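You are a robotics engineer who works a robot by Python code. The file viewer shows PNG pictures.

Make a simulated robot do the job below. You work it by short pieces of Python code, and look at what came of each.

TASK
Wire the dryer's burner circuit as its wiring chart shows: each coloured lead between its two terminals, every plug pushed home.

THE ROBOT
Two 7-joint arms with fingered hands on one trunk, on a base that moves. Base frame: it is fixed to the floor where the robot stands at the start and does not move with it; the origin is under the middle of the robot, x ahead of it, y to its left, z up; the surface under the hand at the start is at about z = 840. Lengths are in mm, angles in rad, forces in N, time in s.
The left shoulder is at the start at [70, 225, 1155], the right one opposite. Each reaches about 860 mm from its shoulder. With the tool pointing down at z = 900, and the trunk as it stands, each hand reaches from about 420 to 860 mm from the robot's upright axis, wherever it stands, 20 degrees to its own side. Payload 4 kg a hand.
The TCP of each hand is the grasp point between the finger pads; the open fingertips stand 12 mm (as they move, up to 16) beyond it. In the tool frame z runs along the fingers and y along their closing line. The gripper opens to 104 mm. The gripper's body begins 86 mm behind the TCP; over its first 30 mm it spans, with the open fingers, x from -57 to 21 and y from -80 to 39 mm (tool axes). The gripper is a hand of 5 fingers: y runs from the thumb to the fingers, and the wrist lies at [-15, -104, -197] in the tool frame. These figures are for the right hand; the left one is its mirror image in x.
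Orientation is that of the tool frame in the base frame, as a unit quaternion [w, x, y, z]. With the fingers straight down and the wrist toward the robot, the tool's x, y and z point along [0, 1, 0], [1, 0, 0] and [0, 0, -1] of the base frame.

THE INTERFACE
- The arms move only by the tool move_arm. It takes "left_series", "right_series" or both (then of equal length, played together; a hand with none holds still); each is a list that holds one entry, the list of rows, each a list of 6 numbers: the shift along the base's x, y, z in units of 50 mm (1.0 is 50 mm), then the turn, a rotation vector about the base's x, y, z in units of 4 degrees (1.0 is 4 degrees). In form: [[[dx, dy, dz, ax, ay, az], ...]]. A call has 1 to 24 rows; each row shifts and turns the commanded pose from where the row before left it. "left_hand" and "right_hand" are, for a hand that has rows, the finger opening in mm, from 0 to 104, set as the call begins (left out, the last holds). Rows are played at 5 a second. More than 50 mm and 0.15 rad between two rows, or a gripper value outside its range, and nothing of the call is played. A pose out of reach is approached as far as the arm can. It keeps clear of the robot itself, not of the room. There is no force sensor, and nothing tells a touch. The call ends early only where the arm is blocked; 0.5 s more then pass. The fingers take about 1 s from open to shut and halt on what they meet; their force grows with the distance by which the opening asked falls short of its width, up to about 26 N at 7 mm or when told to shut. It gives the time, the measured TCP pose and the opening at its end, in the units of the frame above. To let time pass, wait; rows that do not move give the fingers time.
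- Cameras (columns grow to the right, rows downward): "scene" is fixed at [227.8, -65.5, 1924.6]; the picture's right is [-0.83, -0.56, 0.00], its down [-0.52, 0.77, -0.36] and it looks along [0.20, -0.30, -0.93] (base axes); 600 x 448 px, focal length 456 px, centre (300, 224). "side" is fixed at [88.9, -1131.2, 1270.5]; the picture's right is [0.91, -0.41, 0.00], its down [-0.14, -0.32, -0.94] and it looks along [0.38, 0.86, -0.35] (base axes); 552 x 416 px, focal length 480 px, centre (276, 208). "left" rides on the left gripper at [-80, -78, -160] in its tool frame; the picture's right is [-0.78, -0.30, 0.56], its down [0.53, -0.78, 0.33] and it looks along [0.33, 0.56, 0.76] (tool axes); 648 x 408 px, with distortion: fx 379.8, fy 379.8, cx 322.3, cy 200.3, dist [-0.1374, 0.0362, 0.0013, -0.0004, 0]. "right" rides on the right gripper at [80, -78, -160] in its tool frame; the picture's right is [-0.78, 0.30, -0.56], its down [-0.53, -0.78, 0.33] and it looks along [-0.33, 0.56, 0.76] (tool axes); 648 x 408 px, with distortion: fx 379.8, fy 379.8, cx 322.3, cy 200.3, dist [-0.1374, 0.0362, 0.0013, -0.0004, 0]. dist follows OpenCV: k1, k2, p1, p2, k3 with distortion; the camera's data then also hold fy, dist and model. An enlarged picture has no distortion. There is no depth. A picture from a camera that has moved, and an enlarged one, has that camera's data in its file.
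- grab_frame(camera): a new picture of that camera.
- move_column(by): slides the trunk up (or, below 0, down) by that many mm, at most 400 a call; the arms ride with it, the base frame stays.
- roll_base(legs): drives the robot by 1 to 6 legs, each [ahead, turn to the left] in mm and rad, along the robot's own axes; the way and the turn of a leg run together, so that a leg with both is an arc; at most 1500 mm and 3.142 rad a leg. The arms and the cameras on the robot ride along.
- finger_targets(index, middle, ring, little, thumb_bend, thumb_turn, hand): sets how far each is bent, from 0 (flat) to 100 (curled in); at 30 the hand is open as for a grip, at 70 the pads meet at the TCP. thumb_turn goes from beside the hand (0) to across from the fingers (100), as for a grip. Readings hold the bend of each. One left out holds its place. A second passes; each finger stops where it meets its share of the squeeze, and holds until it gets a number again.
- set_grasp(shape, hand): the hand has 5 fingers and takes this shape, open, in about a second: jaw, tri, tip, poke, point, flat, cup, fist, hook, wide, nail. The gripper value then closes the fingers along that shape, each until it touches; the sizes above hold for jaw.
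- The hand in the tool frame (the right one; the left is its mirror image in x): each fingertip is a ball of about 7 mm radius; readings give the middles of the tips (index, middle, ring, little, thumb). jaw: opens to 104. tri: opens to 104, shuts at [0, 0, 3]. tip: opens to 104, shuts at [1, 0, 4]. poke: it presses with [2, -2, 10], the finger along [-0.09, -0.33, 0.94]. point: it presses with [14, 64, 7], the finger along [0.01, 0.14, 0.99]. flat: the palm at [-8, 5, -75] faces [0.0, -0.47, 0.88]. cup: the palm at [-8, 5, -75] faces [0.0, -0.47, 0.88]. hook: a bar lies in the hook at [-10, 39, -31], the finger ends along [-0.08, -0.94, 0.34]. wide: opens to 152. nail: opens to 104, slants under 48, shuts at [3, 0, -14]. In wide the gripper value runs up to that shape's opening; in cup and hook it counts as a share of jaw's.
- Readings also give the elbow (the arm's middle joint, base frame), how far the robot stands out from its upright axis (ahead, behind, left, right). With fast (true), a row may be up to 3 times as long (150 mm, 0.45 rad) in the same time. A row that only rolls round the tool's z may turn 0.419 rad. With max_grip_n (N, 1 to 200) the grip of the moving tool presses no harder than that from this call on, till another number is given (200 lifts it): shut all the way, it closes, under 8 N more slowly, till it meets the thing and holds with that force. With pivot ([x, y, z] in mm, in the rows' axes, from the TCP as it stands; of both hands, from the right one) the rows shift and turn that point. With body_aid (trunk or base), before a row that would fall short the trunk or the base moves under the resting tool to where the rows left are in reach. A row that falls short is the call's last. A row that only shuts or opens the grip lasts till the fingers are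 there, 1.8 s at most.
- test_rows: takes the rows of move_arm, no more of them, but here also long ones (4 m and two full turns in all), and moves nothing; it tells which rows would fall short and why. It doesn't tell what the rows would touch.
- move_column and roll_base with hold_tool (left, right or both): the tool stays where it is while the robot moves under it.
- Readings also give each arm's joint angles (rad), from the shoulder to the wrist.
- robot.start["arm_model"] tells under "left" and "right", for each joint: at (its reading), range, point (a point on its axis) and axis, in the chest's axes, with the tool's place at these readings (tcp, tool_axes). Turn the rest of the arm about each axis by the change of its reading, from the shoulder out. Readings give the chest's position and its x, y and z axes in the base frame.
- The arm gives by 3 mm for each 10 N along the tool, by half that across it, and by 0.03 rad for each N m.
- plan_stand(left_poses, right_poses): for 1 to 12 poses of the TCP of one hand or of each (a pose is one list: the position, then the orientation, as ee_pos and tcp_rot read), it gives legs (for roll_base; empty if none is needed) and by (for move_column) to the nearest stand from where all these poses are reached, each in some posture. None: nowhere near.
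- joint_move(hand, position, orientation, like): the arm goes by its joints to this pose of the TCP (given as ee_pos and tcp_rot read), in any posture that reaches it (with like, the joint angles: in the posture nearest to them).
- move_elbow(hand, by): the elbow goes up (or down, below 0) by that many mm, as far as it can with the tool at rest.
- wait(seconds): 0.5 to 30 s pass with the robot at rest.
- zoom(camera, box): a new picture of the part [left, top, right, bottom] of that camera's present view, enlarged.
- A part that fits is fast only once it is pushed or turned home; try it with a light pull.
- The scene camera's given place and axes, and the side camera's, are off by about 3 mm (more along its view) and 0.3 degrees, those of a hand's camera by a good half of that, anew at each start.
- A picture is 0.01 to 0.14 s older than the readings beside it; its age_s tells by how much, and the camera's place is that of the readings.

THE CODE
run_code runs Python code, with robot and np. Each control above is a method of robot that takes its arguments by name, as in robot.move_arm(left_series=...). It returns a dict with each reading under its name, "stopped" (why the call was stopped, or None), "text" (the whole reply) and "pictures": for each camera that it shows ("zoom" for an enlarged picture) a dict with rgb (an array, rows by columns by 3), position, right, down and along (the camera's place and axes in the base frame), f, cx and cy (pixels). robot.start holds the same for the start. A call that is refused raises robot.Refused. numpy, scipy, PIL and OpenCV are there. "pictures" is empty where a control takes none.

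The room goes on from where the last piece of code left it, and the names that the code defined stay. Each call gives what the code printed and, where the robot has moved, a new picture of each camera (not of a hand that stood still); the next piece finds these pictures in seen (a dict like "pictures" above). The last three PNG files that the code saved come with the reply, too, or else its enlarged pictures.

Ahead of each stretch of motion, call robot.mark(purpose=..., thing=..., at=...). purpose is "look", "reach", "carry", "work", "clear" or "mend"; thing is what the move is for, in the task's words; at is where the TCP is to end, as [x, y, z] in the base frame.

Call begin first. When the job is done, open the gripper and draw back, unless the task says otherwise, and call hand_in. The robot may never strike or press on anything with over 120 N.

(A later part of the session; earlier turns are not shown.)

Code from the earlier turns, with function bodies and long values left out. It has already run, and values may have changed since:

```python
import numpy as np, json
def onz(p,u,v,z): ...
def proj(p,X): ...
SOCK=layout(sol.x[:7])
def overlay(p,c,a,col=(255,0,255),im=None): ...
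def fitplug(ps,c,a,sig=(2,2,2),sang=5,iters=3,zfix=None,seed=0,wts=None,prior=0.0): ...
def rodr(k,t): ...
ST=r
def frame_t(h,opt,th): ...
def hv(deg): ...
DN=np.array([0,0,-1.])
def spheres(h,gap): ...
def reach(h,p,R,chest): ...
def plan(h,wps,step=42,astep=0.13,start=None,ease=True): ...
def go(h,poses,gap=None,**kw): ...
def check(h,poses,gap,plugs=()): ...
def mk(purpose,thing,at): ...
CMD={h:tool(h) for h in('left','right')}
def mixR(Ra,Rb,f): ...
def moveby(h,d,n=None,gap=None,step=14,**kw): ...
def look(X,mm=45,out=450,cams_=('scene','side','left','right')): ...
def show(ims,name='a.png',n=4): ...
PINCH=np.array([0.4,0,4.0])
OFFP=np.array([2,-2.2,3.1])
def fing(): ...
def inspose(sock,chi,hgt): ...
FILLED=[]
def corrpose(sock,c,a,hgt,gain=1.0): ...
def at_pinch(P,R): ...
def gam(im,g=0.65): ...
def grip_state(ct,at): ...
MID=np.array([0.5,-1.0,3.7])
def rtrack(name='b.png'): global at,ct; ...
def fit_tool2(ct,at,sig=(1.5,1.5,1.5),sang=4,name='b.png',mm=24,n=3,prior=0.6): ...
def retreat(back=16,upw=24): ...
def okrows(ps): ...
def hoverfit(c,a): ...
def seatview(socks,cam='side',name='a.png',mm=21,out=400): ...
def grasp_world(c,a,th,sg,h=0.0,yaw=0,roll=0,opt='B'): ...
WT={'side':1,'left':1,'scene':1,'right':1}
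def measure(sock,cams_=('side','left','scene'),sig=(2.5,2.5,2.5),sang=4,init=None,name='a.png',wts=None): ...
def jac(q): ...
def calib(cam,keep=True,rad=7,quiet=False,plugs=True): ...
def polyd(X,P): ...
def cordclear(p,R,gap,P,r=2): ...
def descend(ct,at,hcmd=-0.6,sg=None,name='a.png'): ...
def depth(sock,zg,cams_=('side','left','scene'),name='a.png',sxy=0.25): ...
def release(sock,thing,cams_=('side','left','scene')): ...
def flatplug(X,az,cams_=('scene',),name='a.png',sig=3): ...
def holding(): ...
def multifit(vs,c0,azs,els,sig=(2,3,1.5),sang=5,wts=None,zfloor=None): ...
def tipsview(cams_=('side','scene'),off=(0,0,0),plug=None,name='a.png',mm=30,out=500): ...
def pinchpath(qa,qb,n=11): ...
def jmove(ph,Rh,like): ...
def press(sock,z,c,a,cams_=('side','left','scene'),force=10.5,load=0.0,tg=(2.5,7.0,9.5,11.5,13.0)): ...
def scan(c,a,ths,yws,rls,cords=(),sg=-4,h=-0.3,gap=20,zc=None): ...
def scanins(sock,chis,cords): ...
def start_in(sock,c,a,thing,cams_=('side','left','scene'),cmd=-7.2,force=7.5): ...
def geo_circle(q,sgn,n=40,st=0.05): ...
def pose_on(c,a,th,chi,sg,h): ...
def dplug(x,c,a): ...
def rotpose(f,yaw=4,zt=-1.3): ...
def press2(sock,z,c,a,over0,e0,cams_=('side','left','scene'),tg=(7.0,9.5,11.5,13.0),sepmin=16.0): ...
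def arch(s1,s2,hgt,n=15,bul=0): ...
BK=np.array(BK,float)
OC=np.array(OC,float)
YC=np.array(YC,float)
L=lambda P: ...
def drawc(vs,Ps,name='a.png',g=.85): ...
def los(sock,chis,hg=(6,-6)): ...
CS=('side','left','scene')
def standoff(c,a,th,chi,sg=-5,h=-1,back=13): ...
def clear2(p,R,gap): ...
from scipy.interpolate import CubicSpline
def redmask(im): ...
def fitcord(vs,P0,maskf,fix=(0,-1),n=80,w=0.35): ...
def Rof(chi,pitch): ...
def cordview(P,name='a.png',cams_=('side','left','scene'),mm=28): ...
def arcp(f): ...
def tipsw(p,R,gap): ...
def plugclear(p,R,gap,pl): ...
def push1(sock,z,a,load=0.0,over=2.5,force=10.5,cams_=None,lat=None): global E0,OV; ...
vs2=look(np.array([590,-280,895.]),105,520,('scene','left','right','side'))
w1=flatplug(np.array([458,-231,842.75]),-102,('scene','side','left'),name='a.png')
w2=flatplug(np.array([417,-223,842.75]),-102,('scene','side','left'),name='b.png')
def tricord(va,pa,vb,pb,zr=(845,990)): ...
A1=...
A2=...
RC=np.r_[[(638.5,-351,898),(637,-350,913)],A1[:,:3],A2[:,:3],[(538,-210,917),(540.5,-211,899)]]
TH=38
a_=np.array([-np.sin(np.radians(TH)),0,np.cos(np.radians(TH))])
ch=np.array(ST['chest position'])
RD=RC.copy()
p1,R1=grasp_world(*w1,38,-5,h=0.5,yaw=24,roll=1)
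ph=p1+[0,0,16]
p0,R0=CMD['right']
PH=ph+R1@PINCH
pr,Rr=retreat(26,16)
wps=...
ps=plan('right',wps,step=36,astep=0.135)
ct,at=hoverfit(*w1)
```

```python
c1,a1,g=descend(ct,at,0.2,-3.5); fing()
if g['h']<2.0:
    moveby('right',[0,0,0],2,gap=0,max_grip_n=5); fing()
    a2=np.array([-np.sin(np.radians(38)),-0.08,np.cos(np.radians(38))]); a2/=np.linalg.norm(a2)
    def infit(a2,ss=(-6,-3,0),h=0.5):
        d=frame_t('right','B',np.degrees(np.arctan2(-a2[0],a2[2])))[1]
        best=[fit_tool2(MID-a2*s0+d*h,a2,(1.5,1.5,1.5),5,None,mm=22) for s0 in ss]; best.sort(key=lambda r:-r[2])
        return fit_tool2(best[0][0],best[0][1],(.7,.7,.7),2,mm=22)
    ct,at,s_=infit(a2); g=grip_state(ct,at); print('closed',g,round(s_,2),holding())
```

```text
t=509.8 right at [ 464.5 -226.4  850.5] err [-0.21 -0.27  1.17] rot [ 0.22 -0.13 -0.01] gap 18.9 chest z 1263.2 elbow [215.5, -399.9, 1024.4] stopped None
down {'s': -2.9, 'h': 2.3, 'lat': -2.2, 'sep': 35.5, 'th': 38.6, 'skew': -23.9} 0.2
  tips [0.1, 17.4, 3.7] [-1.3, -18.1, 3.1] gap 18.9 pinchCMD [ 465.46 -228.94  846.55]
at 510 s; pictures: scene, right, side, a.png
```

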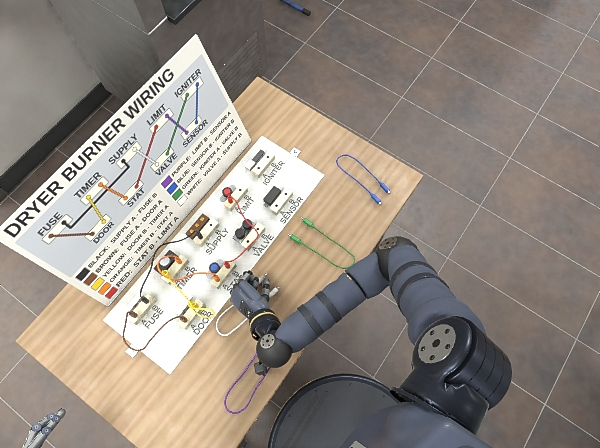

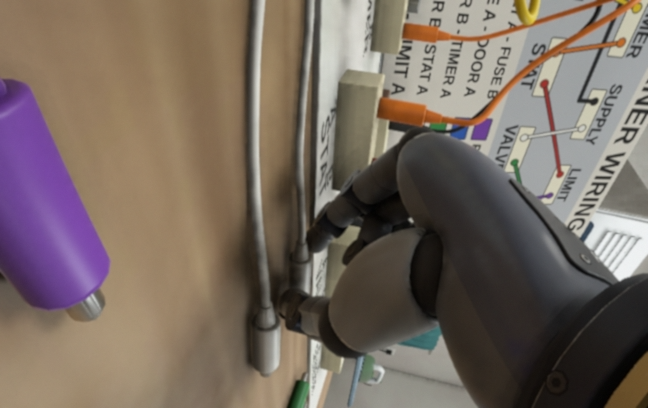

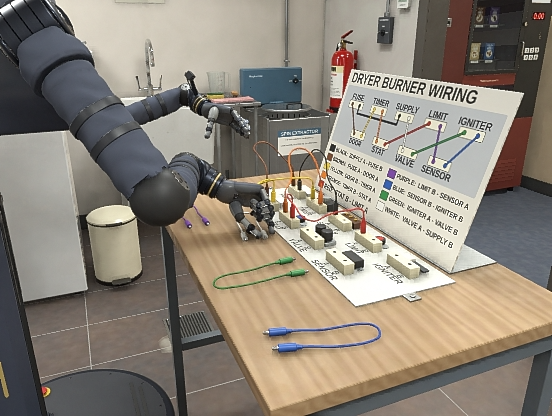

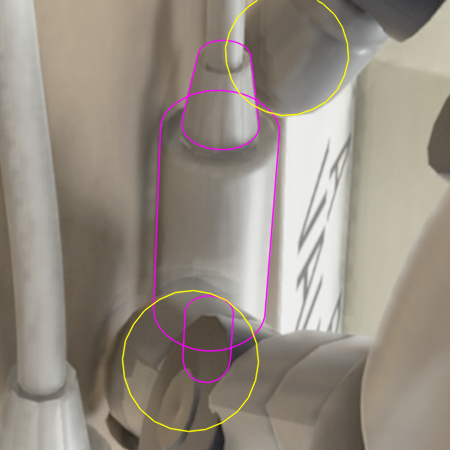

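```python
tipsview(('side','scene','left'),plug=w1,mm=34,out=520)
p,R=CMD['right']; f=np.array(ST['right_fingertips'])[[0,4]]; print((p-OFFP+f@R.T)-[0,0,836.75])
```

```text
[[ 480.33 -222.5     7.42]
 [ 445.95 -231.44    8.28]]
at 510 s; pictures: a.png
```

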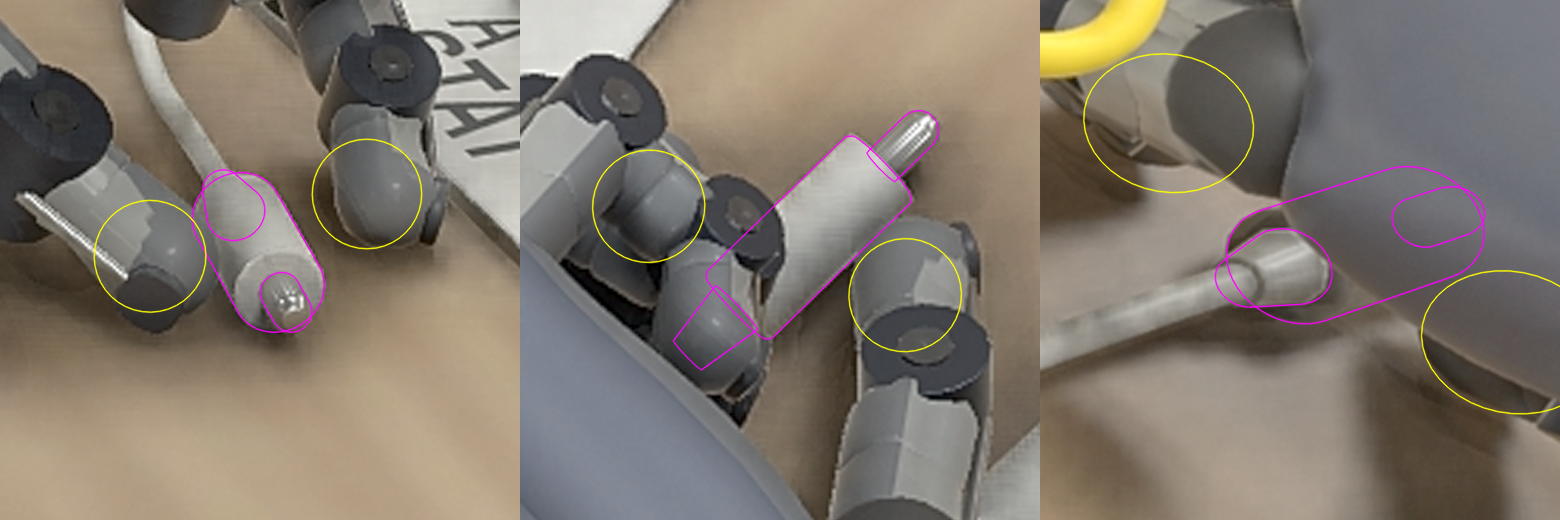

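```python
moveby('right',[0,0,0],2,gap=0,max_grip_n=4.5); fing()
a2=np.array([-np.sin(np.radians(38)),-0.08,np.cos(np.radians(38))]); a2/=np.linalg.norm(a2)
def infit(a2,ss=(-6,-3,0),h=0.5):
    d=frame_t('right','B',np.degrees(np.arctan2(-a2[0],a2[2])))[1]
    best=[fit_tool2(MID-a2*s0+d*h,a2,(1.5,1.5,1.5),5,'b.png',mm=22) for s0 in ss]; best.sort(key=lambda r:-r[2])
    return fit_tool2(best[0][0],best[0][1],(.7,.7,.7),2,'b.png',mm=22)
ct,at,s_=infit(a2); g=grip_state(ct,at); print('closed',g,round(s_,2),holding())
def worldfit(cams_=('side','scene','left'),wts=None,name='a.png'):
    p,R=CMD['right']; cw=p-OFFP+R@ct; aw=R@at
    vs=look(cw,28,440,cams_); c,a,s_=fitplug(vs,cw,aw,(2,2,1.5),5,wts=wts); print('world',c,'az',round(np.degrees(np.arctan2(a[1],a[0])),1),'el',round(np.degrees(np.arcsin(a[2])),1),'d',c-cw,round(s_,2))
    show([overlay(q,c,a,im=gam(q['rgb'],.8)) for q in vs],name); return c,a
c,a=worldfit(wts=[1,1,.3])
```

```text
t=510.9 right at [ 464.6 -226.3  850.9] err [-0.11 -0.17  1.57] rot [ 0.22 -0.13 -0.01] gap 5.3 chest z 1263.2 elbow [215.5, -399.9, 1024.4] stopped None
  tips [0.3, 10.2, 4.9] [0.4, -12.5, 2.5] gap 5.3 pinchCMD [ 465.46 -228.94  846.55]
closed {'s': 0.1, 'h': 0.9, 'lat': 0.1, 'sep': 22.8, 'th': 36.1, 'skew': -0.4} 0.23 True
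world [ 461.42 -229.    845.09] az -73.7 el -11.2 d [-0.91 -2.28  2.36] 0.12
at 511 s; pictures: scene, right, side, b.png, a.png
```

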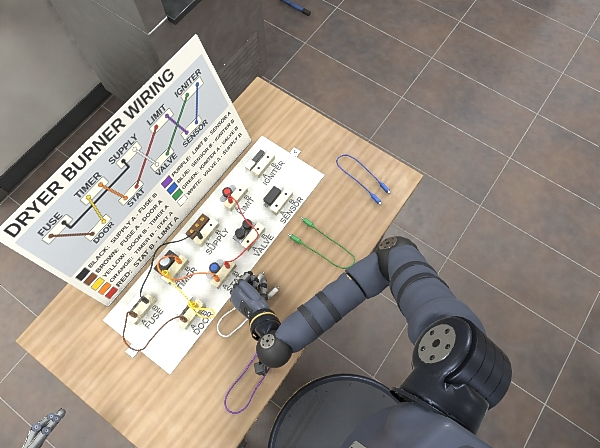

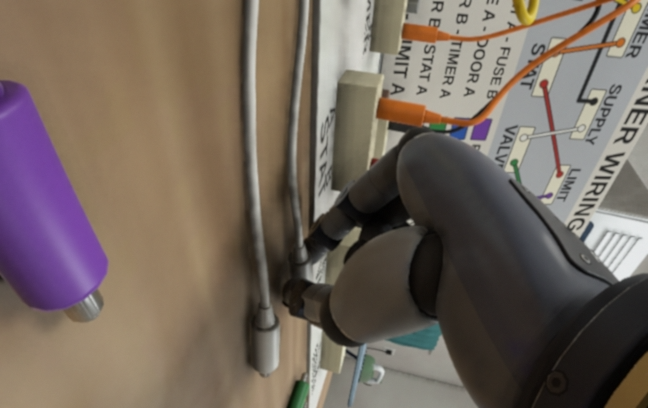

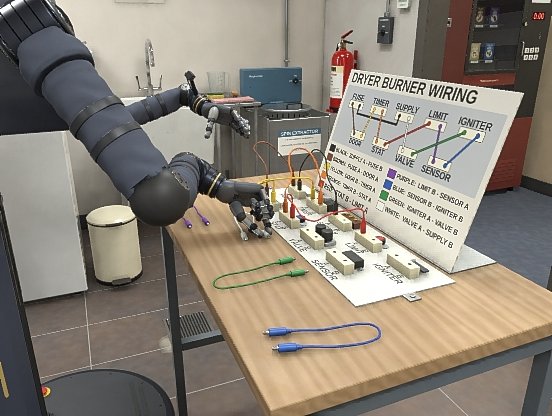

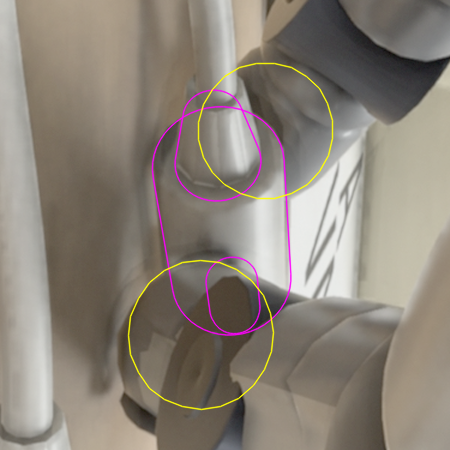

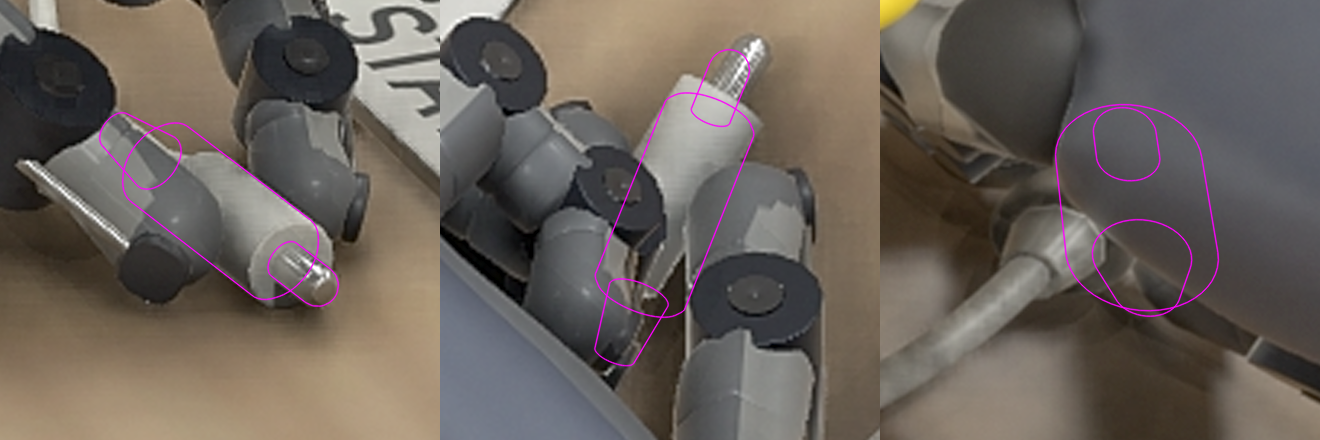

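```python
def edgex(y): return 493.2+(y+330)*0.0215
p,R=CMD['right']; M0=np.array(ST['right_ee_pos'])+R@MID; aw=hv(-82)
def edgepose(R,aw,dyaw,droll): 
    Z=rodr(np.array([0,0,1.]),np.radians(dyaw)); return rodr(Z@aw,np.radians(droll))@Z@R,Z@aw
Re,ae=edgepose(R,aw,13,9); print('tips z',(np.array([[1,11,4.3],[0.2,-12,2.8]])-MID)@Re[2])
yE=-256; ME=np.array([edgex(yE)+0.8+OFFP[0],yE+OFFP[1],M0[2]+3.75]); print(M0,ME,OFFP)
pe=ME-Re@MID; q=pe-OFFP-[0,0,1.7]-ae*4; print(clear2(q,Re,14),cordclear(q,Re,14,RD),cordclear(q,Re,14,YC),plugclear(q,Re,14,w2),np.round(q+Re@[80,-78,-160]))
def atmid(M,R): return M-R@MID,R
ps=[atmid(M0+[1,-1,5],R),atmid(M0+(ME-M0)*0.2+[0,0,10],mixR(R,Re,.2)),atmid(M0+(ME-M0)*0.55+[0,0,11],mixR(R,Re,.55)),atmid(M0+(ME-M0)*0.88+[0,0,7.5],mixR(R,Re,.9)),atmid(ME+[0,0,2.5],Re),atmid(ME,Re)]
if okrows(ps):
    mk('carry','white plug to the plate edge for a deeper grip',pe); go('right',ps); fing()
    ct,at,s_=infit(at,(-2,1)); print(grip_state(ct,at),s_); cordview(np.array([[edgex(y),y,840.5] for y in(-230,-280)]),cams_=('side','scene'),mm=30)
```

```text
tips z [ 1.32 -1.13]
[ 464.3  -229.06  848.21] [ 497.59 -258.2   851.96] [ 2.  -2.2  3.1]
{'table': (0.3, 3), 'chart': (194.3, 1), 'blocks': (4.7, 1), 'plugs': (10.7, 1)} (2.2, 14) (67.2, 15) (15.1, 5) [ 340. -130.  869.]
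t=512.5 right at [ 495.6 -256.   853.4] err [-1.26 -0.4  -1.32] rot [0.16 0.39 0.08] gap 5.8 chest z 1263.2 elbow [191.1, -451.6, 1055.6] stopped None
  tips [0.3, 10.2, 4.9] [0.4, -12.5, 2.5] gap 5.8 pinchCMD [ 498.62 -258.01  852.03]
{'s': 0.7, 'h': 1.1, 'lat': -0.6, 'sep': 22.8, 'th': 36.4, 'skew': -4.1} 0.25688251761582515
at 512 s; pictures: scene, right, side, b.png, a.png
```

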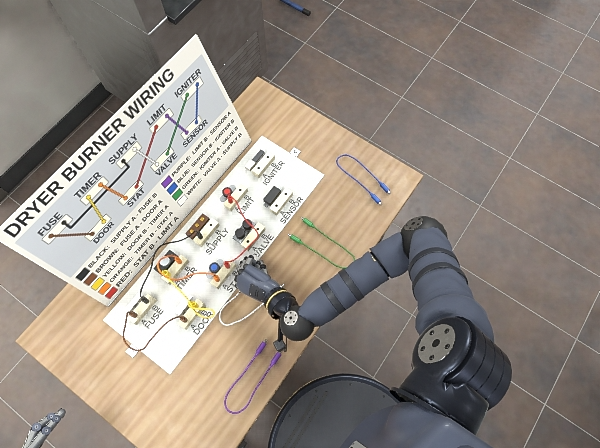

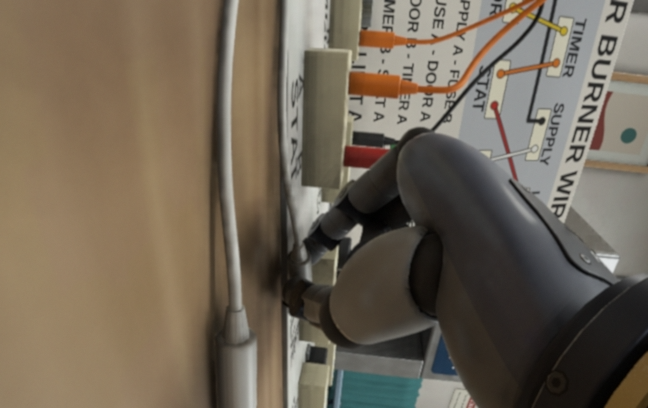

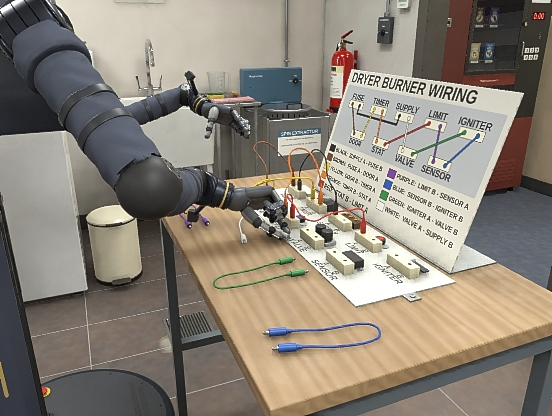

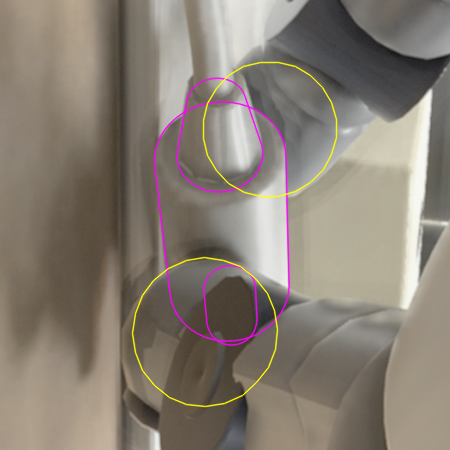

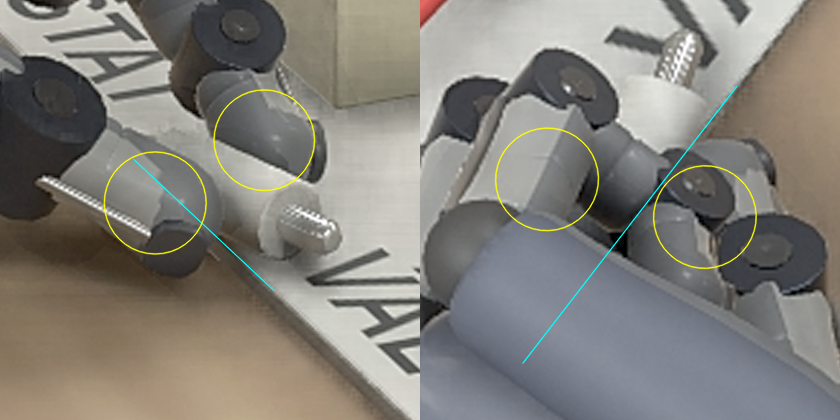

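```python
p,R=CMD['right']; d1=np.array([-2.2,0,0]); d2=d1-ae*4.5+[0,0,-1.6]
go('right',[(p+d1,R)])
go('right',[(p+d1,R),(p+d1,R),(p+(d1+d2)/2,R),(p+d2,R)],gap=14); fing()
a3=at*[1,0,1]+[0,-0.25,0]; a3/=np.linalg.norm(a3)
ct,at,s_=infit(a3,(-5,-2,1),0); print(grip_state(ct,at),s_); cordview(np.array([[edgex(y),y,840.5] for y in(-230,-280)]),cams_=('side','scene'),mm=30)
```

```text
t=512.9 right at [ 493.3 -256.9  854.5] err [-1.36 -1.3  -0.22] rot [0.16 0.39 0.08] gap 5.8 chest z 1263.2 elbow [191.2, -454.1, 1053.3] stopped None
t=514.7 right at [ 492.4 -251.7  853.8] err [-0.65 -0.3   0.68] rot [0.16 0.39 0.08] gap 11.5 chest z 1263.2 elbow [194.0, -449.4, 1052.4] stopped None
  tips [0.5, 14.1, 4.8] [-0.2, -14.9, 3.3] gap 11.5 pinchCMD [ 494.81 -253.81  850.43]
{'s': -0.4, 'h': 0.3, 'lat': -0.3, 'sep': 29.0, 'th': 38.2, 'skew': -9.2} 0.2211756904211382
at 515 s; pictures: scene, right, side, b.png, a.png
```

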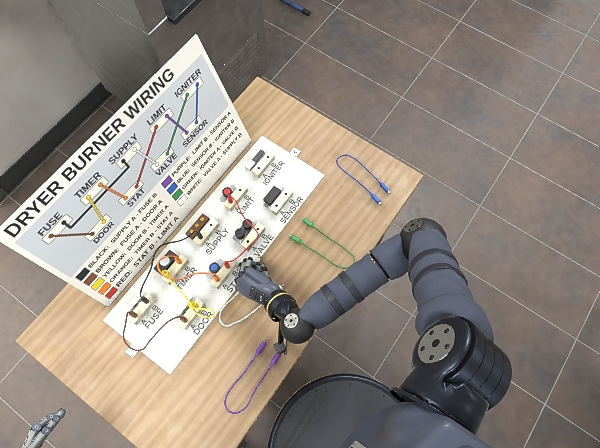

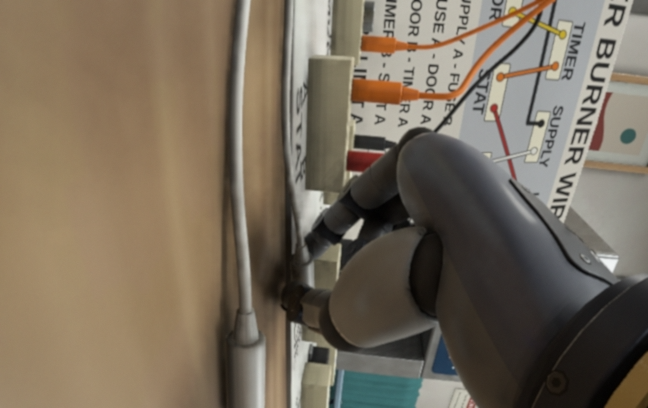

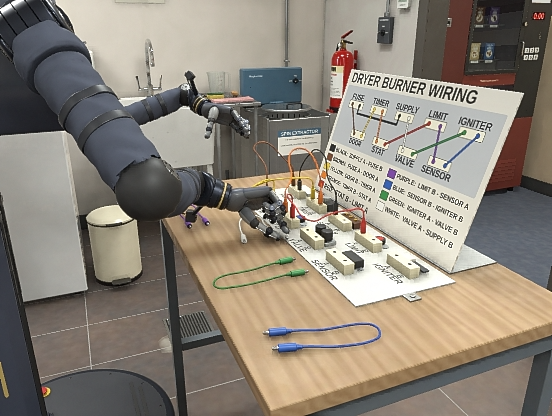

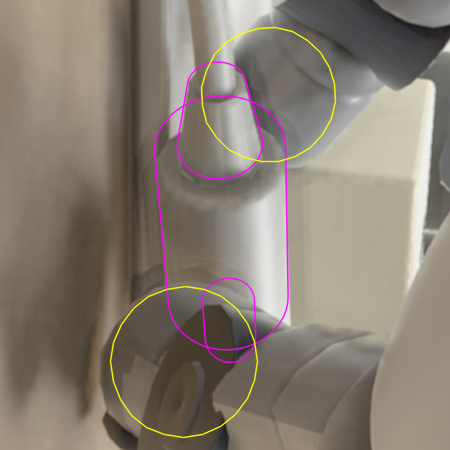

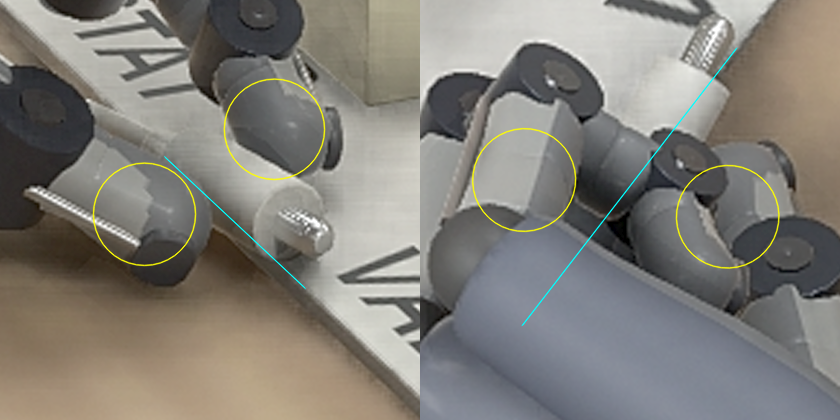

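```python
moveby('right',[0,0,0],2,gap=0,max_grip_n=6); fing()
if holding():
    mk('carry','white plug to VALVE A',SOCK['VALVE A']+[0,0,35])
    moveby('right',[-2,0,20],2); fing()
    ct,at,s_=infit(a2,(-6,-3,0),0); g=grip_state(ct,at); print(g,round(s_,2),holding())
    c,a=worldfit(('side','scene','left'),wts=[1,1,.1])
```

```text
t=516.3 right at [ 492.6 -252.9  852.4] err [-0.45 -1.5  -0.72] rot [0.16 0.39 0.08] gap 4.4 chest z 1263.2 elbow [194.0, -449.4, 1052.4] stopped None
  tips [1.5, 9.7, 4.6] [0.1, -11.8, 2.7] gap 4.4 pinchCMD [ 494.81 -253.81  850.43]
t=517.2 right at [ 491.3 -251.6  874.3] err [ 0.25 -0.2   1.18] rot [0.16 0.39 0.08] gap 3.9 chest z 1263.2 elbow [194.7, -455.1, 1058.8] stopped None
  tips [1.8, 9.4, 4.8] [-0.2, -13.0, 3.2] gap 3.9 pinchCMD [ 492.81 -253.81  870.43]
{'s': -5.0, 'h': -0.1, 'lat': 2.5, 'sep': 22.5, 'th': 34.5, 'skew': 6.3} 0.26 True
world [ 491.38 -257.99  867.07] az -72.4 el 2.0 d [-2.14 -2.67  0.3 ] 0.17
at 517 s; pictures: scene, right, side, b.png, a.png
```

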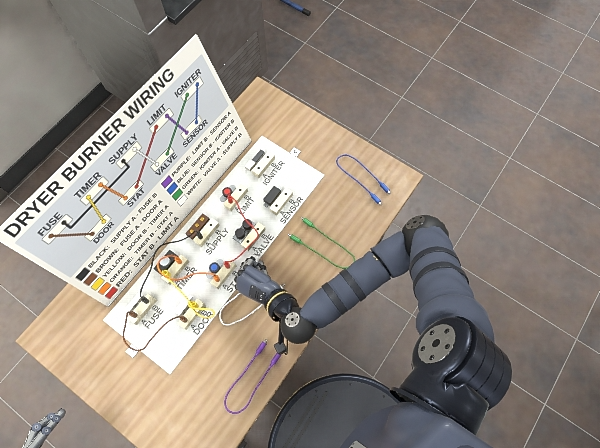

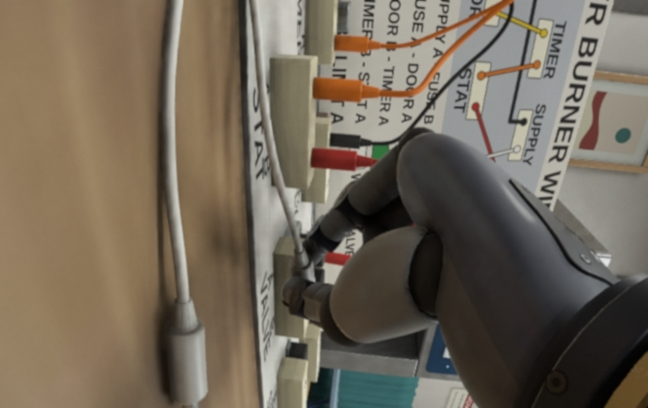

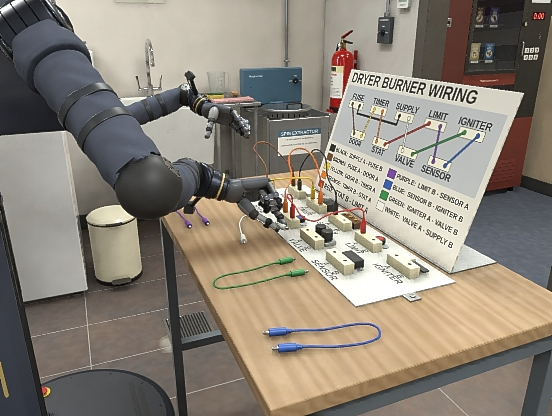

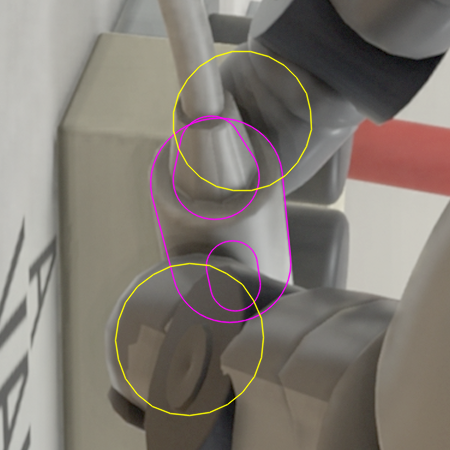

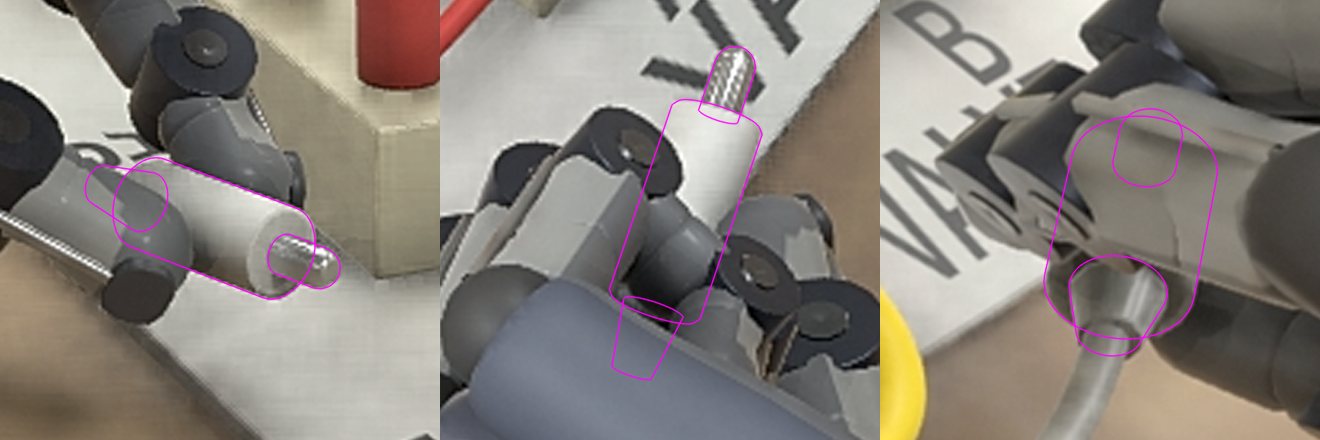

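```python
p,R=CMD['right']; at=R.T@a; f=np.array(ST['right_fingertips']); m=(f[0]+f[4])/2; yv=(f[0]-f[4])/np.linalg.norm(f[0]-f[4]); dv=np.cross(yv,at); dv/=np.linalg.norm(dv); dv*=np.sign(dv[2])
ct=m+at*5.0+dv*(-0.1); print(grip_state(ct,at)); INH=(ct,at); TH=float(np.degrees(np.arctan2(-at[0],at[2])))
sock='VALVE A'; SKIP=[sock]; los(sock,(60,70,80,90,100))
print('now',cordclear(p-OFFP,R,12,RD))
for chi in(75,90):
    p2,R2=inspose(sock,chi,6); P2=p2+R2@PINCH
    wps=[at_pinch([468,-268,895],mixR(R,R2,0.1)),at_pinch([470,-285,945],mixR(R,R2,0.5)),at_pinch([515,-290,968],mixR(R,R2,0.92)),at_pinch(P2+[0,2,45],R2),(p2,R2,14)]
    ps=plan('right',wps,step=30,astep=0.13)
    print(chi,len(ps),check('right',ps,12,FILLED),[(round(cordclear(q-OFFP,Rq,12,RD)[0]),round(float(np.min(np.linalg.norm(RD-(q-OFFP+Rq@(ct+at*20)),axis=1))))) for q,Rq in ps])
vs2=look(np.array([520,-270,890.]),80,520,('scene','left','side')); drawc(vs2,[RD],'c.png')
```

```text
{'s': -5.0, 'h': -0.1, 'lat': -0.8, 'sep': 22.5, 'th': 40.7, 'skew': -8.9}
60 [[0, -9], [16, 6], [-8, -6]] 0.63
70 [[6, -4], [17, 7], [-6, -5]] 0.71
80 [[11, 3], [17, 8], [-5, -4]] 0.81
90 [[15, 4], [18, 8], [-3, -3]] 0.91
100 [[13, 2], [19, 9], [-1, -2]] 0.89
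now (3.0, 11)
75 19 (19, 0.2, {'table': (40.3, 4, 0), 'chart': (156.8, 1, 18), 'blocks': (26.5, 1, 0), 'plugs': (21.7, 2, 0)}) [(10, 48), (21, 48), (18, 45), (18, 43), (21, 41), (27, 41), (31, 42), (32, 39), (30, 32), (31, 27), (34, 23), (36, 21), (37, 23), (23, 20), (13, 29), (3, 30), (-7, 31), (-9, 34), (-6, 37)]
90 18 (18, 0.22, {'table': (40.9, 1, 0), 'chart': (149.8, 8, 17), 'blocks': (27.1, 1, 0), 'plugs': (22.3, 2, 0)}) [(10, 48), (21, 47), (19, 44), (18, 41), (23, 40), (28, 40), (33, 41), (31, 34), (30, 28), (32, 23), (36, 21), (37, 22), (26, 19), (15, 29), (5, 30), (-4, 31), (-9, 34), (-9, 37)]
at 517 s; pictures: c.png
```

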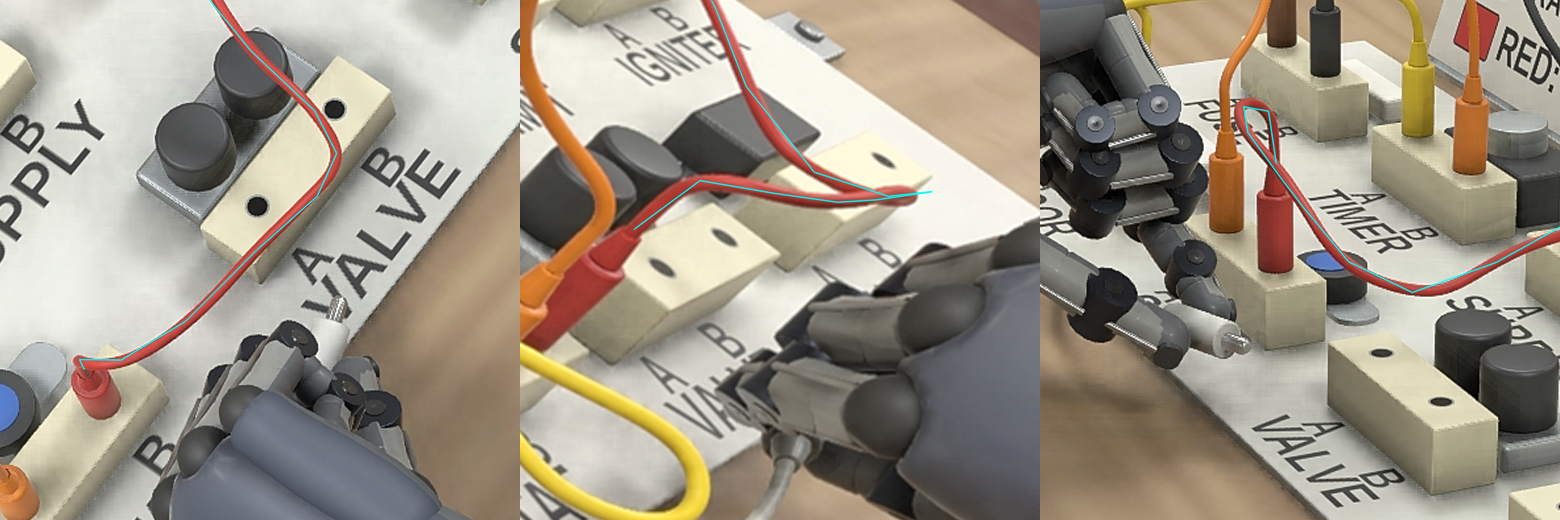

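```python
p2,R2=inspose(sock,85,7); P2=p2+R2@PINCH
wps=[at_pinch([468,-268,895],mixR(R,R2,0.1)),at_pinch([470,-285,945],mixR(R,R2,0.5)),at_pinch([515,-290,968],mixR(R,R2,0.92)),at_pinch(P2+[0,2,45],R2),(p2,R2,14)]
ps=plan('right',wps,step=30,astep=0.13)
if okrows(ps):
    mk('carry','white plug to VALVE A',p2); go('right',ps); fing(); print(ST['right_joint angles'])
    calib('left'); WT['side']=1; c,a=measure(sock,CS)
    ct,at,s_=fit_tool2(ct,at,(1.,1.,1.),3,mm=22); print(grip_state(ct,at),round(s_,2))
```

```text
t=521.2 right at [ 540.9 -296.   902.7] err [-1.01 -1.39 -0.6 ] rot [ 0.04  0.05 -0.03] gap 1.7 chest z 1263.5 elbow [146.7, -531.3, 1158.9] stopped None
  tips [1.8, 9.4, 4.8] [0.1, -13.7, 4.6] gap 1.7 pinchCMD [ 542.6  -291.75  900.56]
[0.552, 1.225, -1.066, 1.681, 1.95, -0.143, 0.04]
calib left [ 0.15 -0.27 -0.12 -0.02  0.03  0.  ] {'SUPPLY B': 0.1, 'IGNITER A': 0.0, 'VALVE B': 0.8, 'FUSE A*': 0.4, 'DOOR A*': 0.2, 'SUPPLY A*': 0.1, 'FUSE B*': 0.5, 'TIMER A*': 0.8, 'STAT A*': 0.2, 'TIMER B*': 0.4}
tip-socket [ 1.89 -2.22  6.58] lean deg (tip toward x,y) [ 1.81 -2.33] score 0.24
{'s': -4.5, 'h': -0.2, 'lat': -0.0, 'sep': 23.2, 'th': 42.9, 'skew': -6.1} 0.18
at 521 s; pictures: scene, right, side, a.png, b.png
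```

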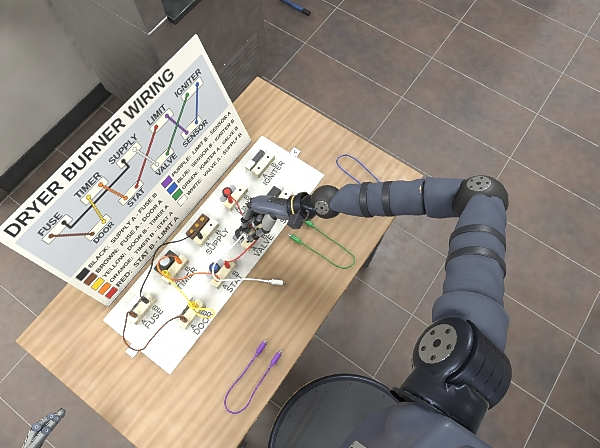

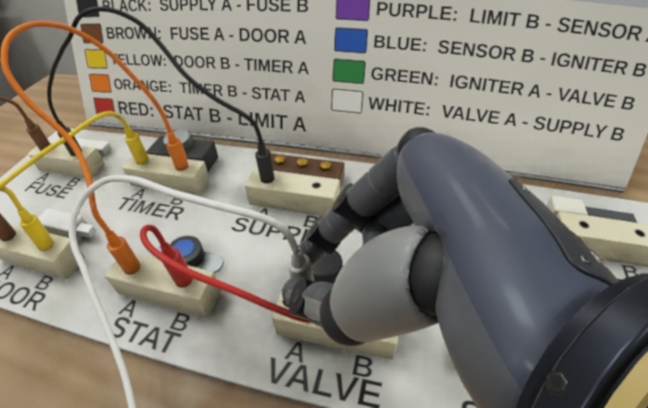

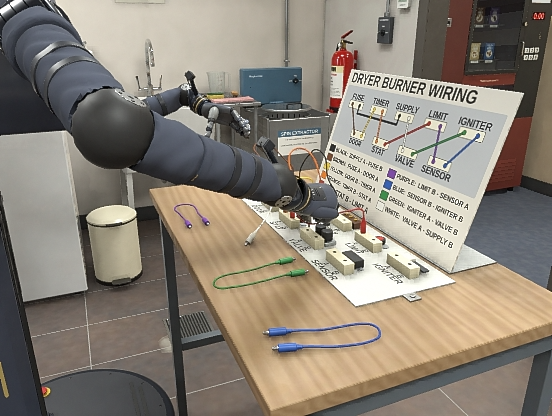

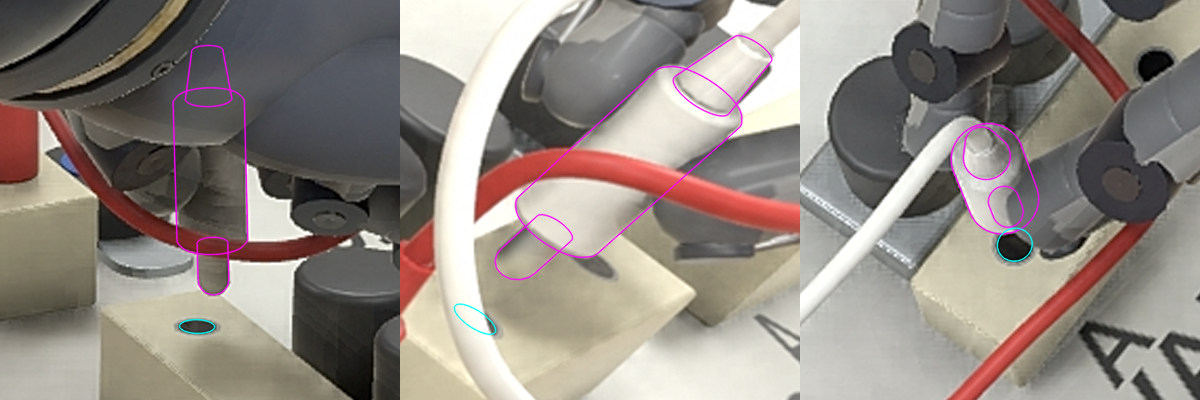

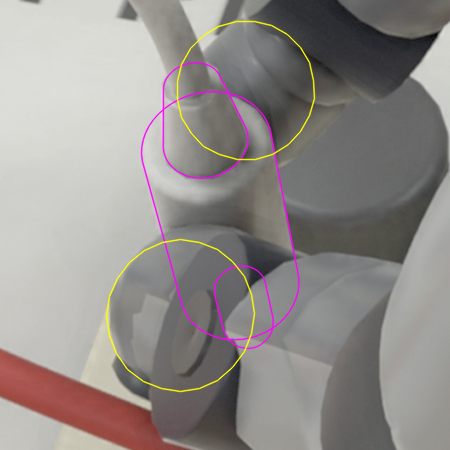

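```python
p,R=corrpose(sock,c,a,1.8,0.8); p0,R0=CMD['right']
mk('work','white plug into VALVE A',p+[0,0,-11])
go('right',[(p0+(p-p0)*0.6+[0,0,0.5],mixR(R0,R,0.6)),(p,R)])
c,a=measure(sock,CS,sig=(1.3,1.3,1.3),sang=2.,init=(SOCK[sock]+[0,0,24.1],DN)); fing()
```

```text
t=522.1 right at [ 541.1 -293.3  897.9] err [ 0.31  0.09 -0.58] rot [ 0.54 -0.01  0.09] gap 1.5 chest z 1263.5 elbow [143.1, -524.4, 1150.2] stopped None
tip-socket [0.87 0.29 1.92] lean deg (tip toward x,y) [ 1.32 -0.31] score 0.23
  tips [1.8, 9.4, 4.8] [-2.0, -13.1, 2.8] gap 1.5 pinchCMD [ 541.41 -290.43  895.82]
at 522 s; pictures: scene, right, side, a.png
```

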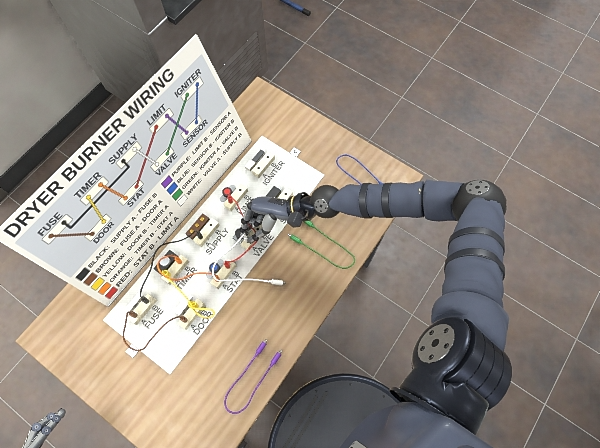

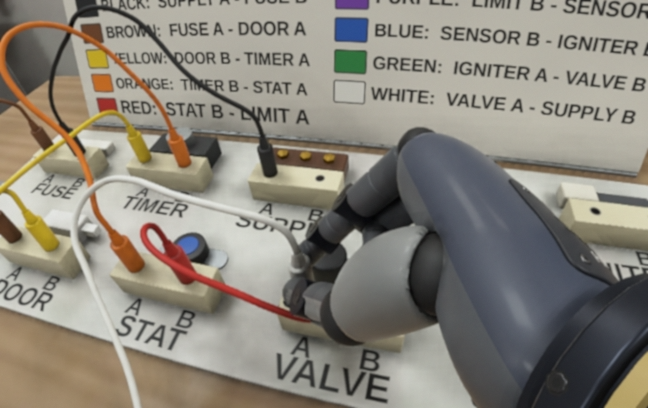

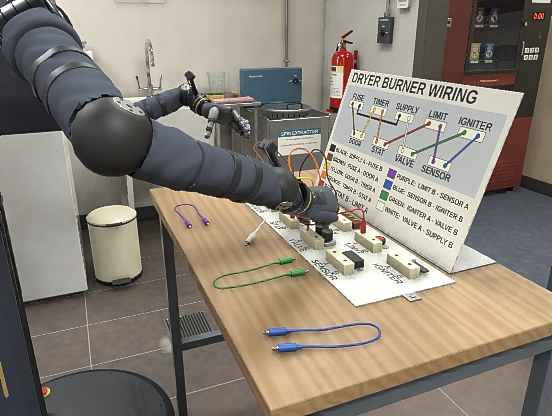

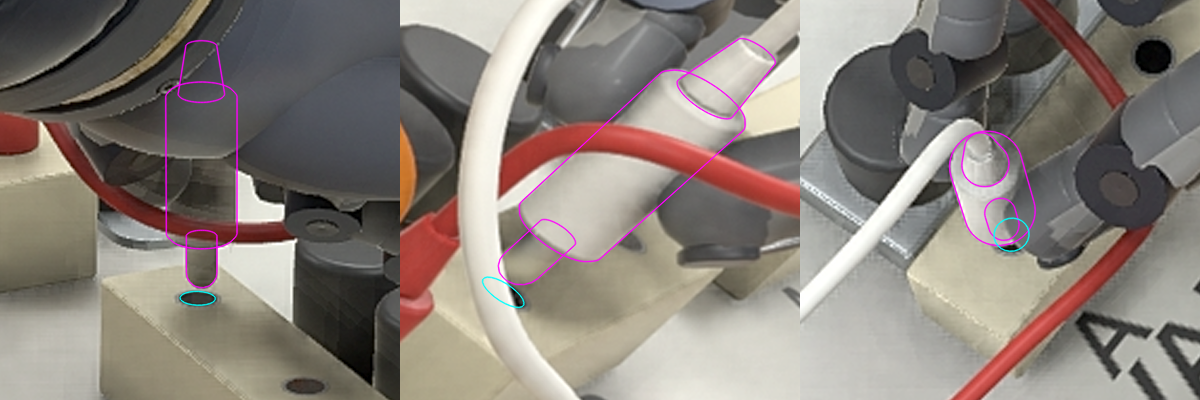

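```python
p,R=CMD['right']; d=np.array([-0.8,-0.2,0])
go('right',[(p+d+[0,0,-1.2],R),(p+d+[0,0,-3.4],R)])
z,c,a=depth(sock,-1.2,CS,sxy=0.8); rtrack(); print(grip_state(ct,at)); fing()
```

```text
t=522.8 right at [ 540.2 -293.4  896. ] err [0.21 0.19 0.92] rot [0.45 0.1  0.04] gap 1.5 chest z 1263.5 elbow [142.0, -527.3, 1145.1] stopped None
depth: tip-socket [ 0.14  0.14 -0.54] lean [ 1.11 -0.93] score 0.22
  in-hand shift [-0.36 -0.24 -0.06] turn 1.8 th 44.4 score 0.17
{'s': -4.8, 'h': 1.1, 'lat': -0.4, 'sep': 22.9, 'th': 44.4, 'skew': -5.1}
  tips [1.8, 9.4, 4.8] [-2.0, -13.1, 2.8] gap 1.5 pinchCMD [ 540.61 -290.63  892.42]
at 523 s; pictures: scene, side, a.png, b.png
```

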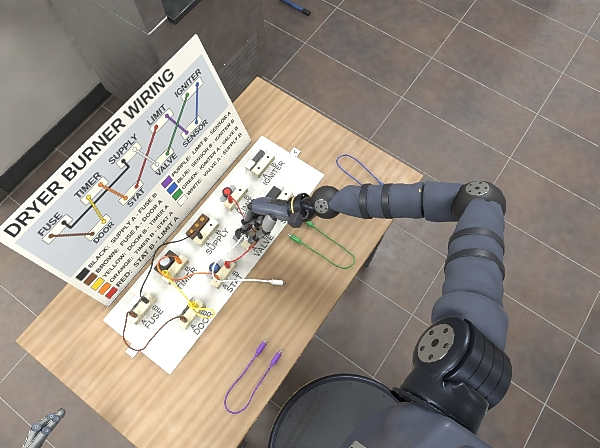

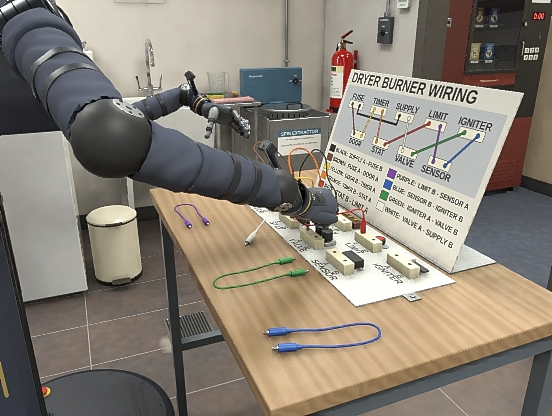

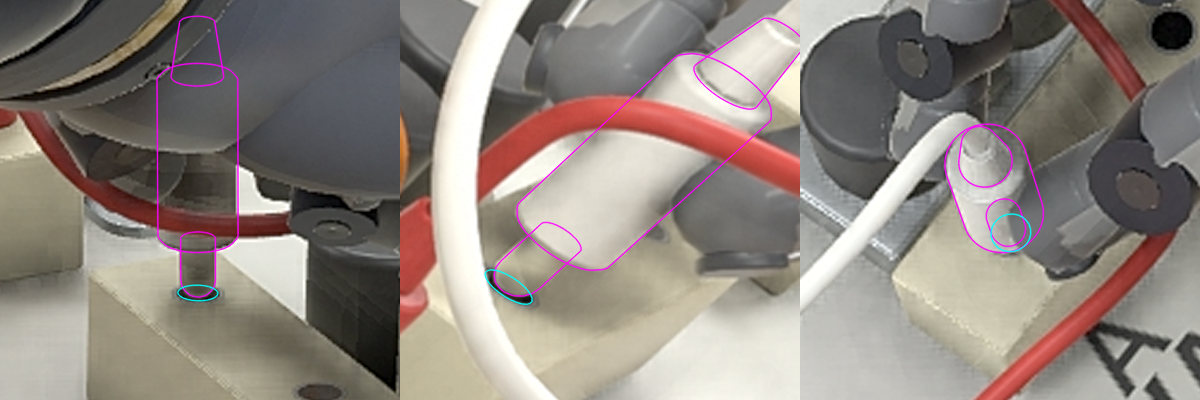

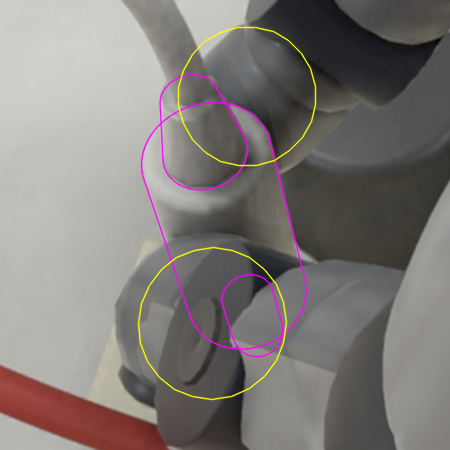

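```python
z,c,a=push1(sock,-0.6,a,load=0.3,over=2.5)
f=np.array(ST['right_fingertips']); sep=np.linalg.norm(f[0]-f[4]); print(sep)
```

```text
t=523.9 right at [ 539.2 -293.7  887.9] err [-1.24  0.26  3.97] rot [ 0.61 -0.24  0.01] gap 1.7 chest z 1263.7 elbow [142.2, -522.5, 1137.3] stopped None
  tips [3.3, 9.9, 5.2] [1.1, -12.1, 2.6] gap 1.7 pinchCMD [ 541.05 -291.    881.27]
depth: tip-socket [-0.21 -0.17 -5.74] lean [-2.18 -3.32] score 0.12
  in-hand shift [ 0.33 -0.51  0.38] turn 0.8 th 44.2 score 0.13
{'s': -6.5, 'h': 0.0, 'lat': -1.5, 'sep': 22.3, 'th': 44.2, 'skew': -5.8}
22.262075374951007
at 524 s; pictures: scene, right, side, a.png, b.png
```

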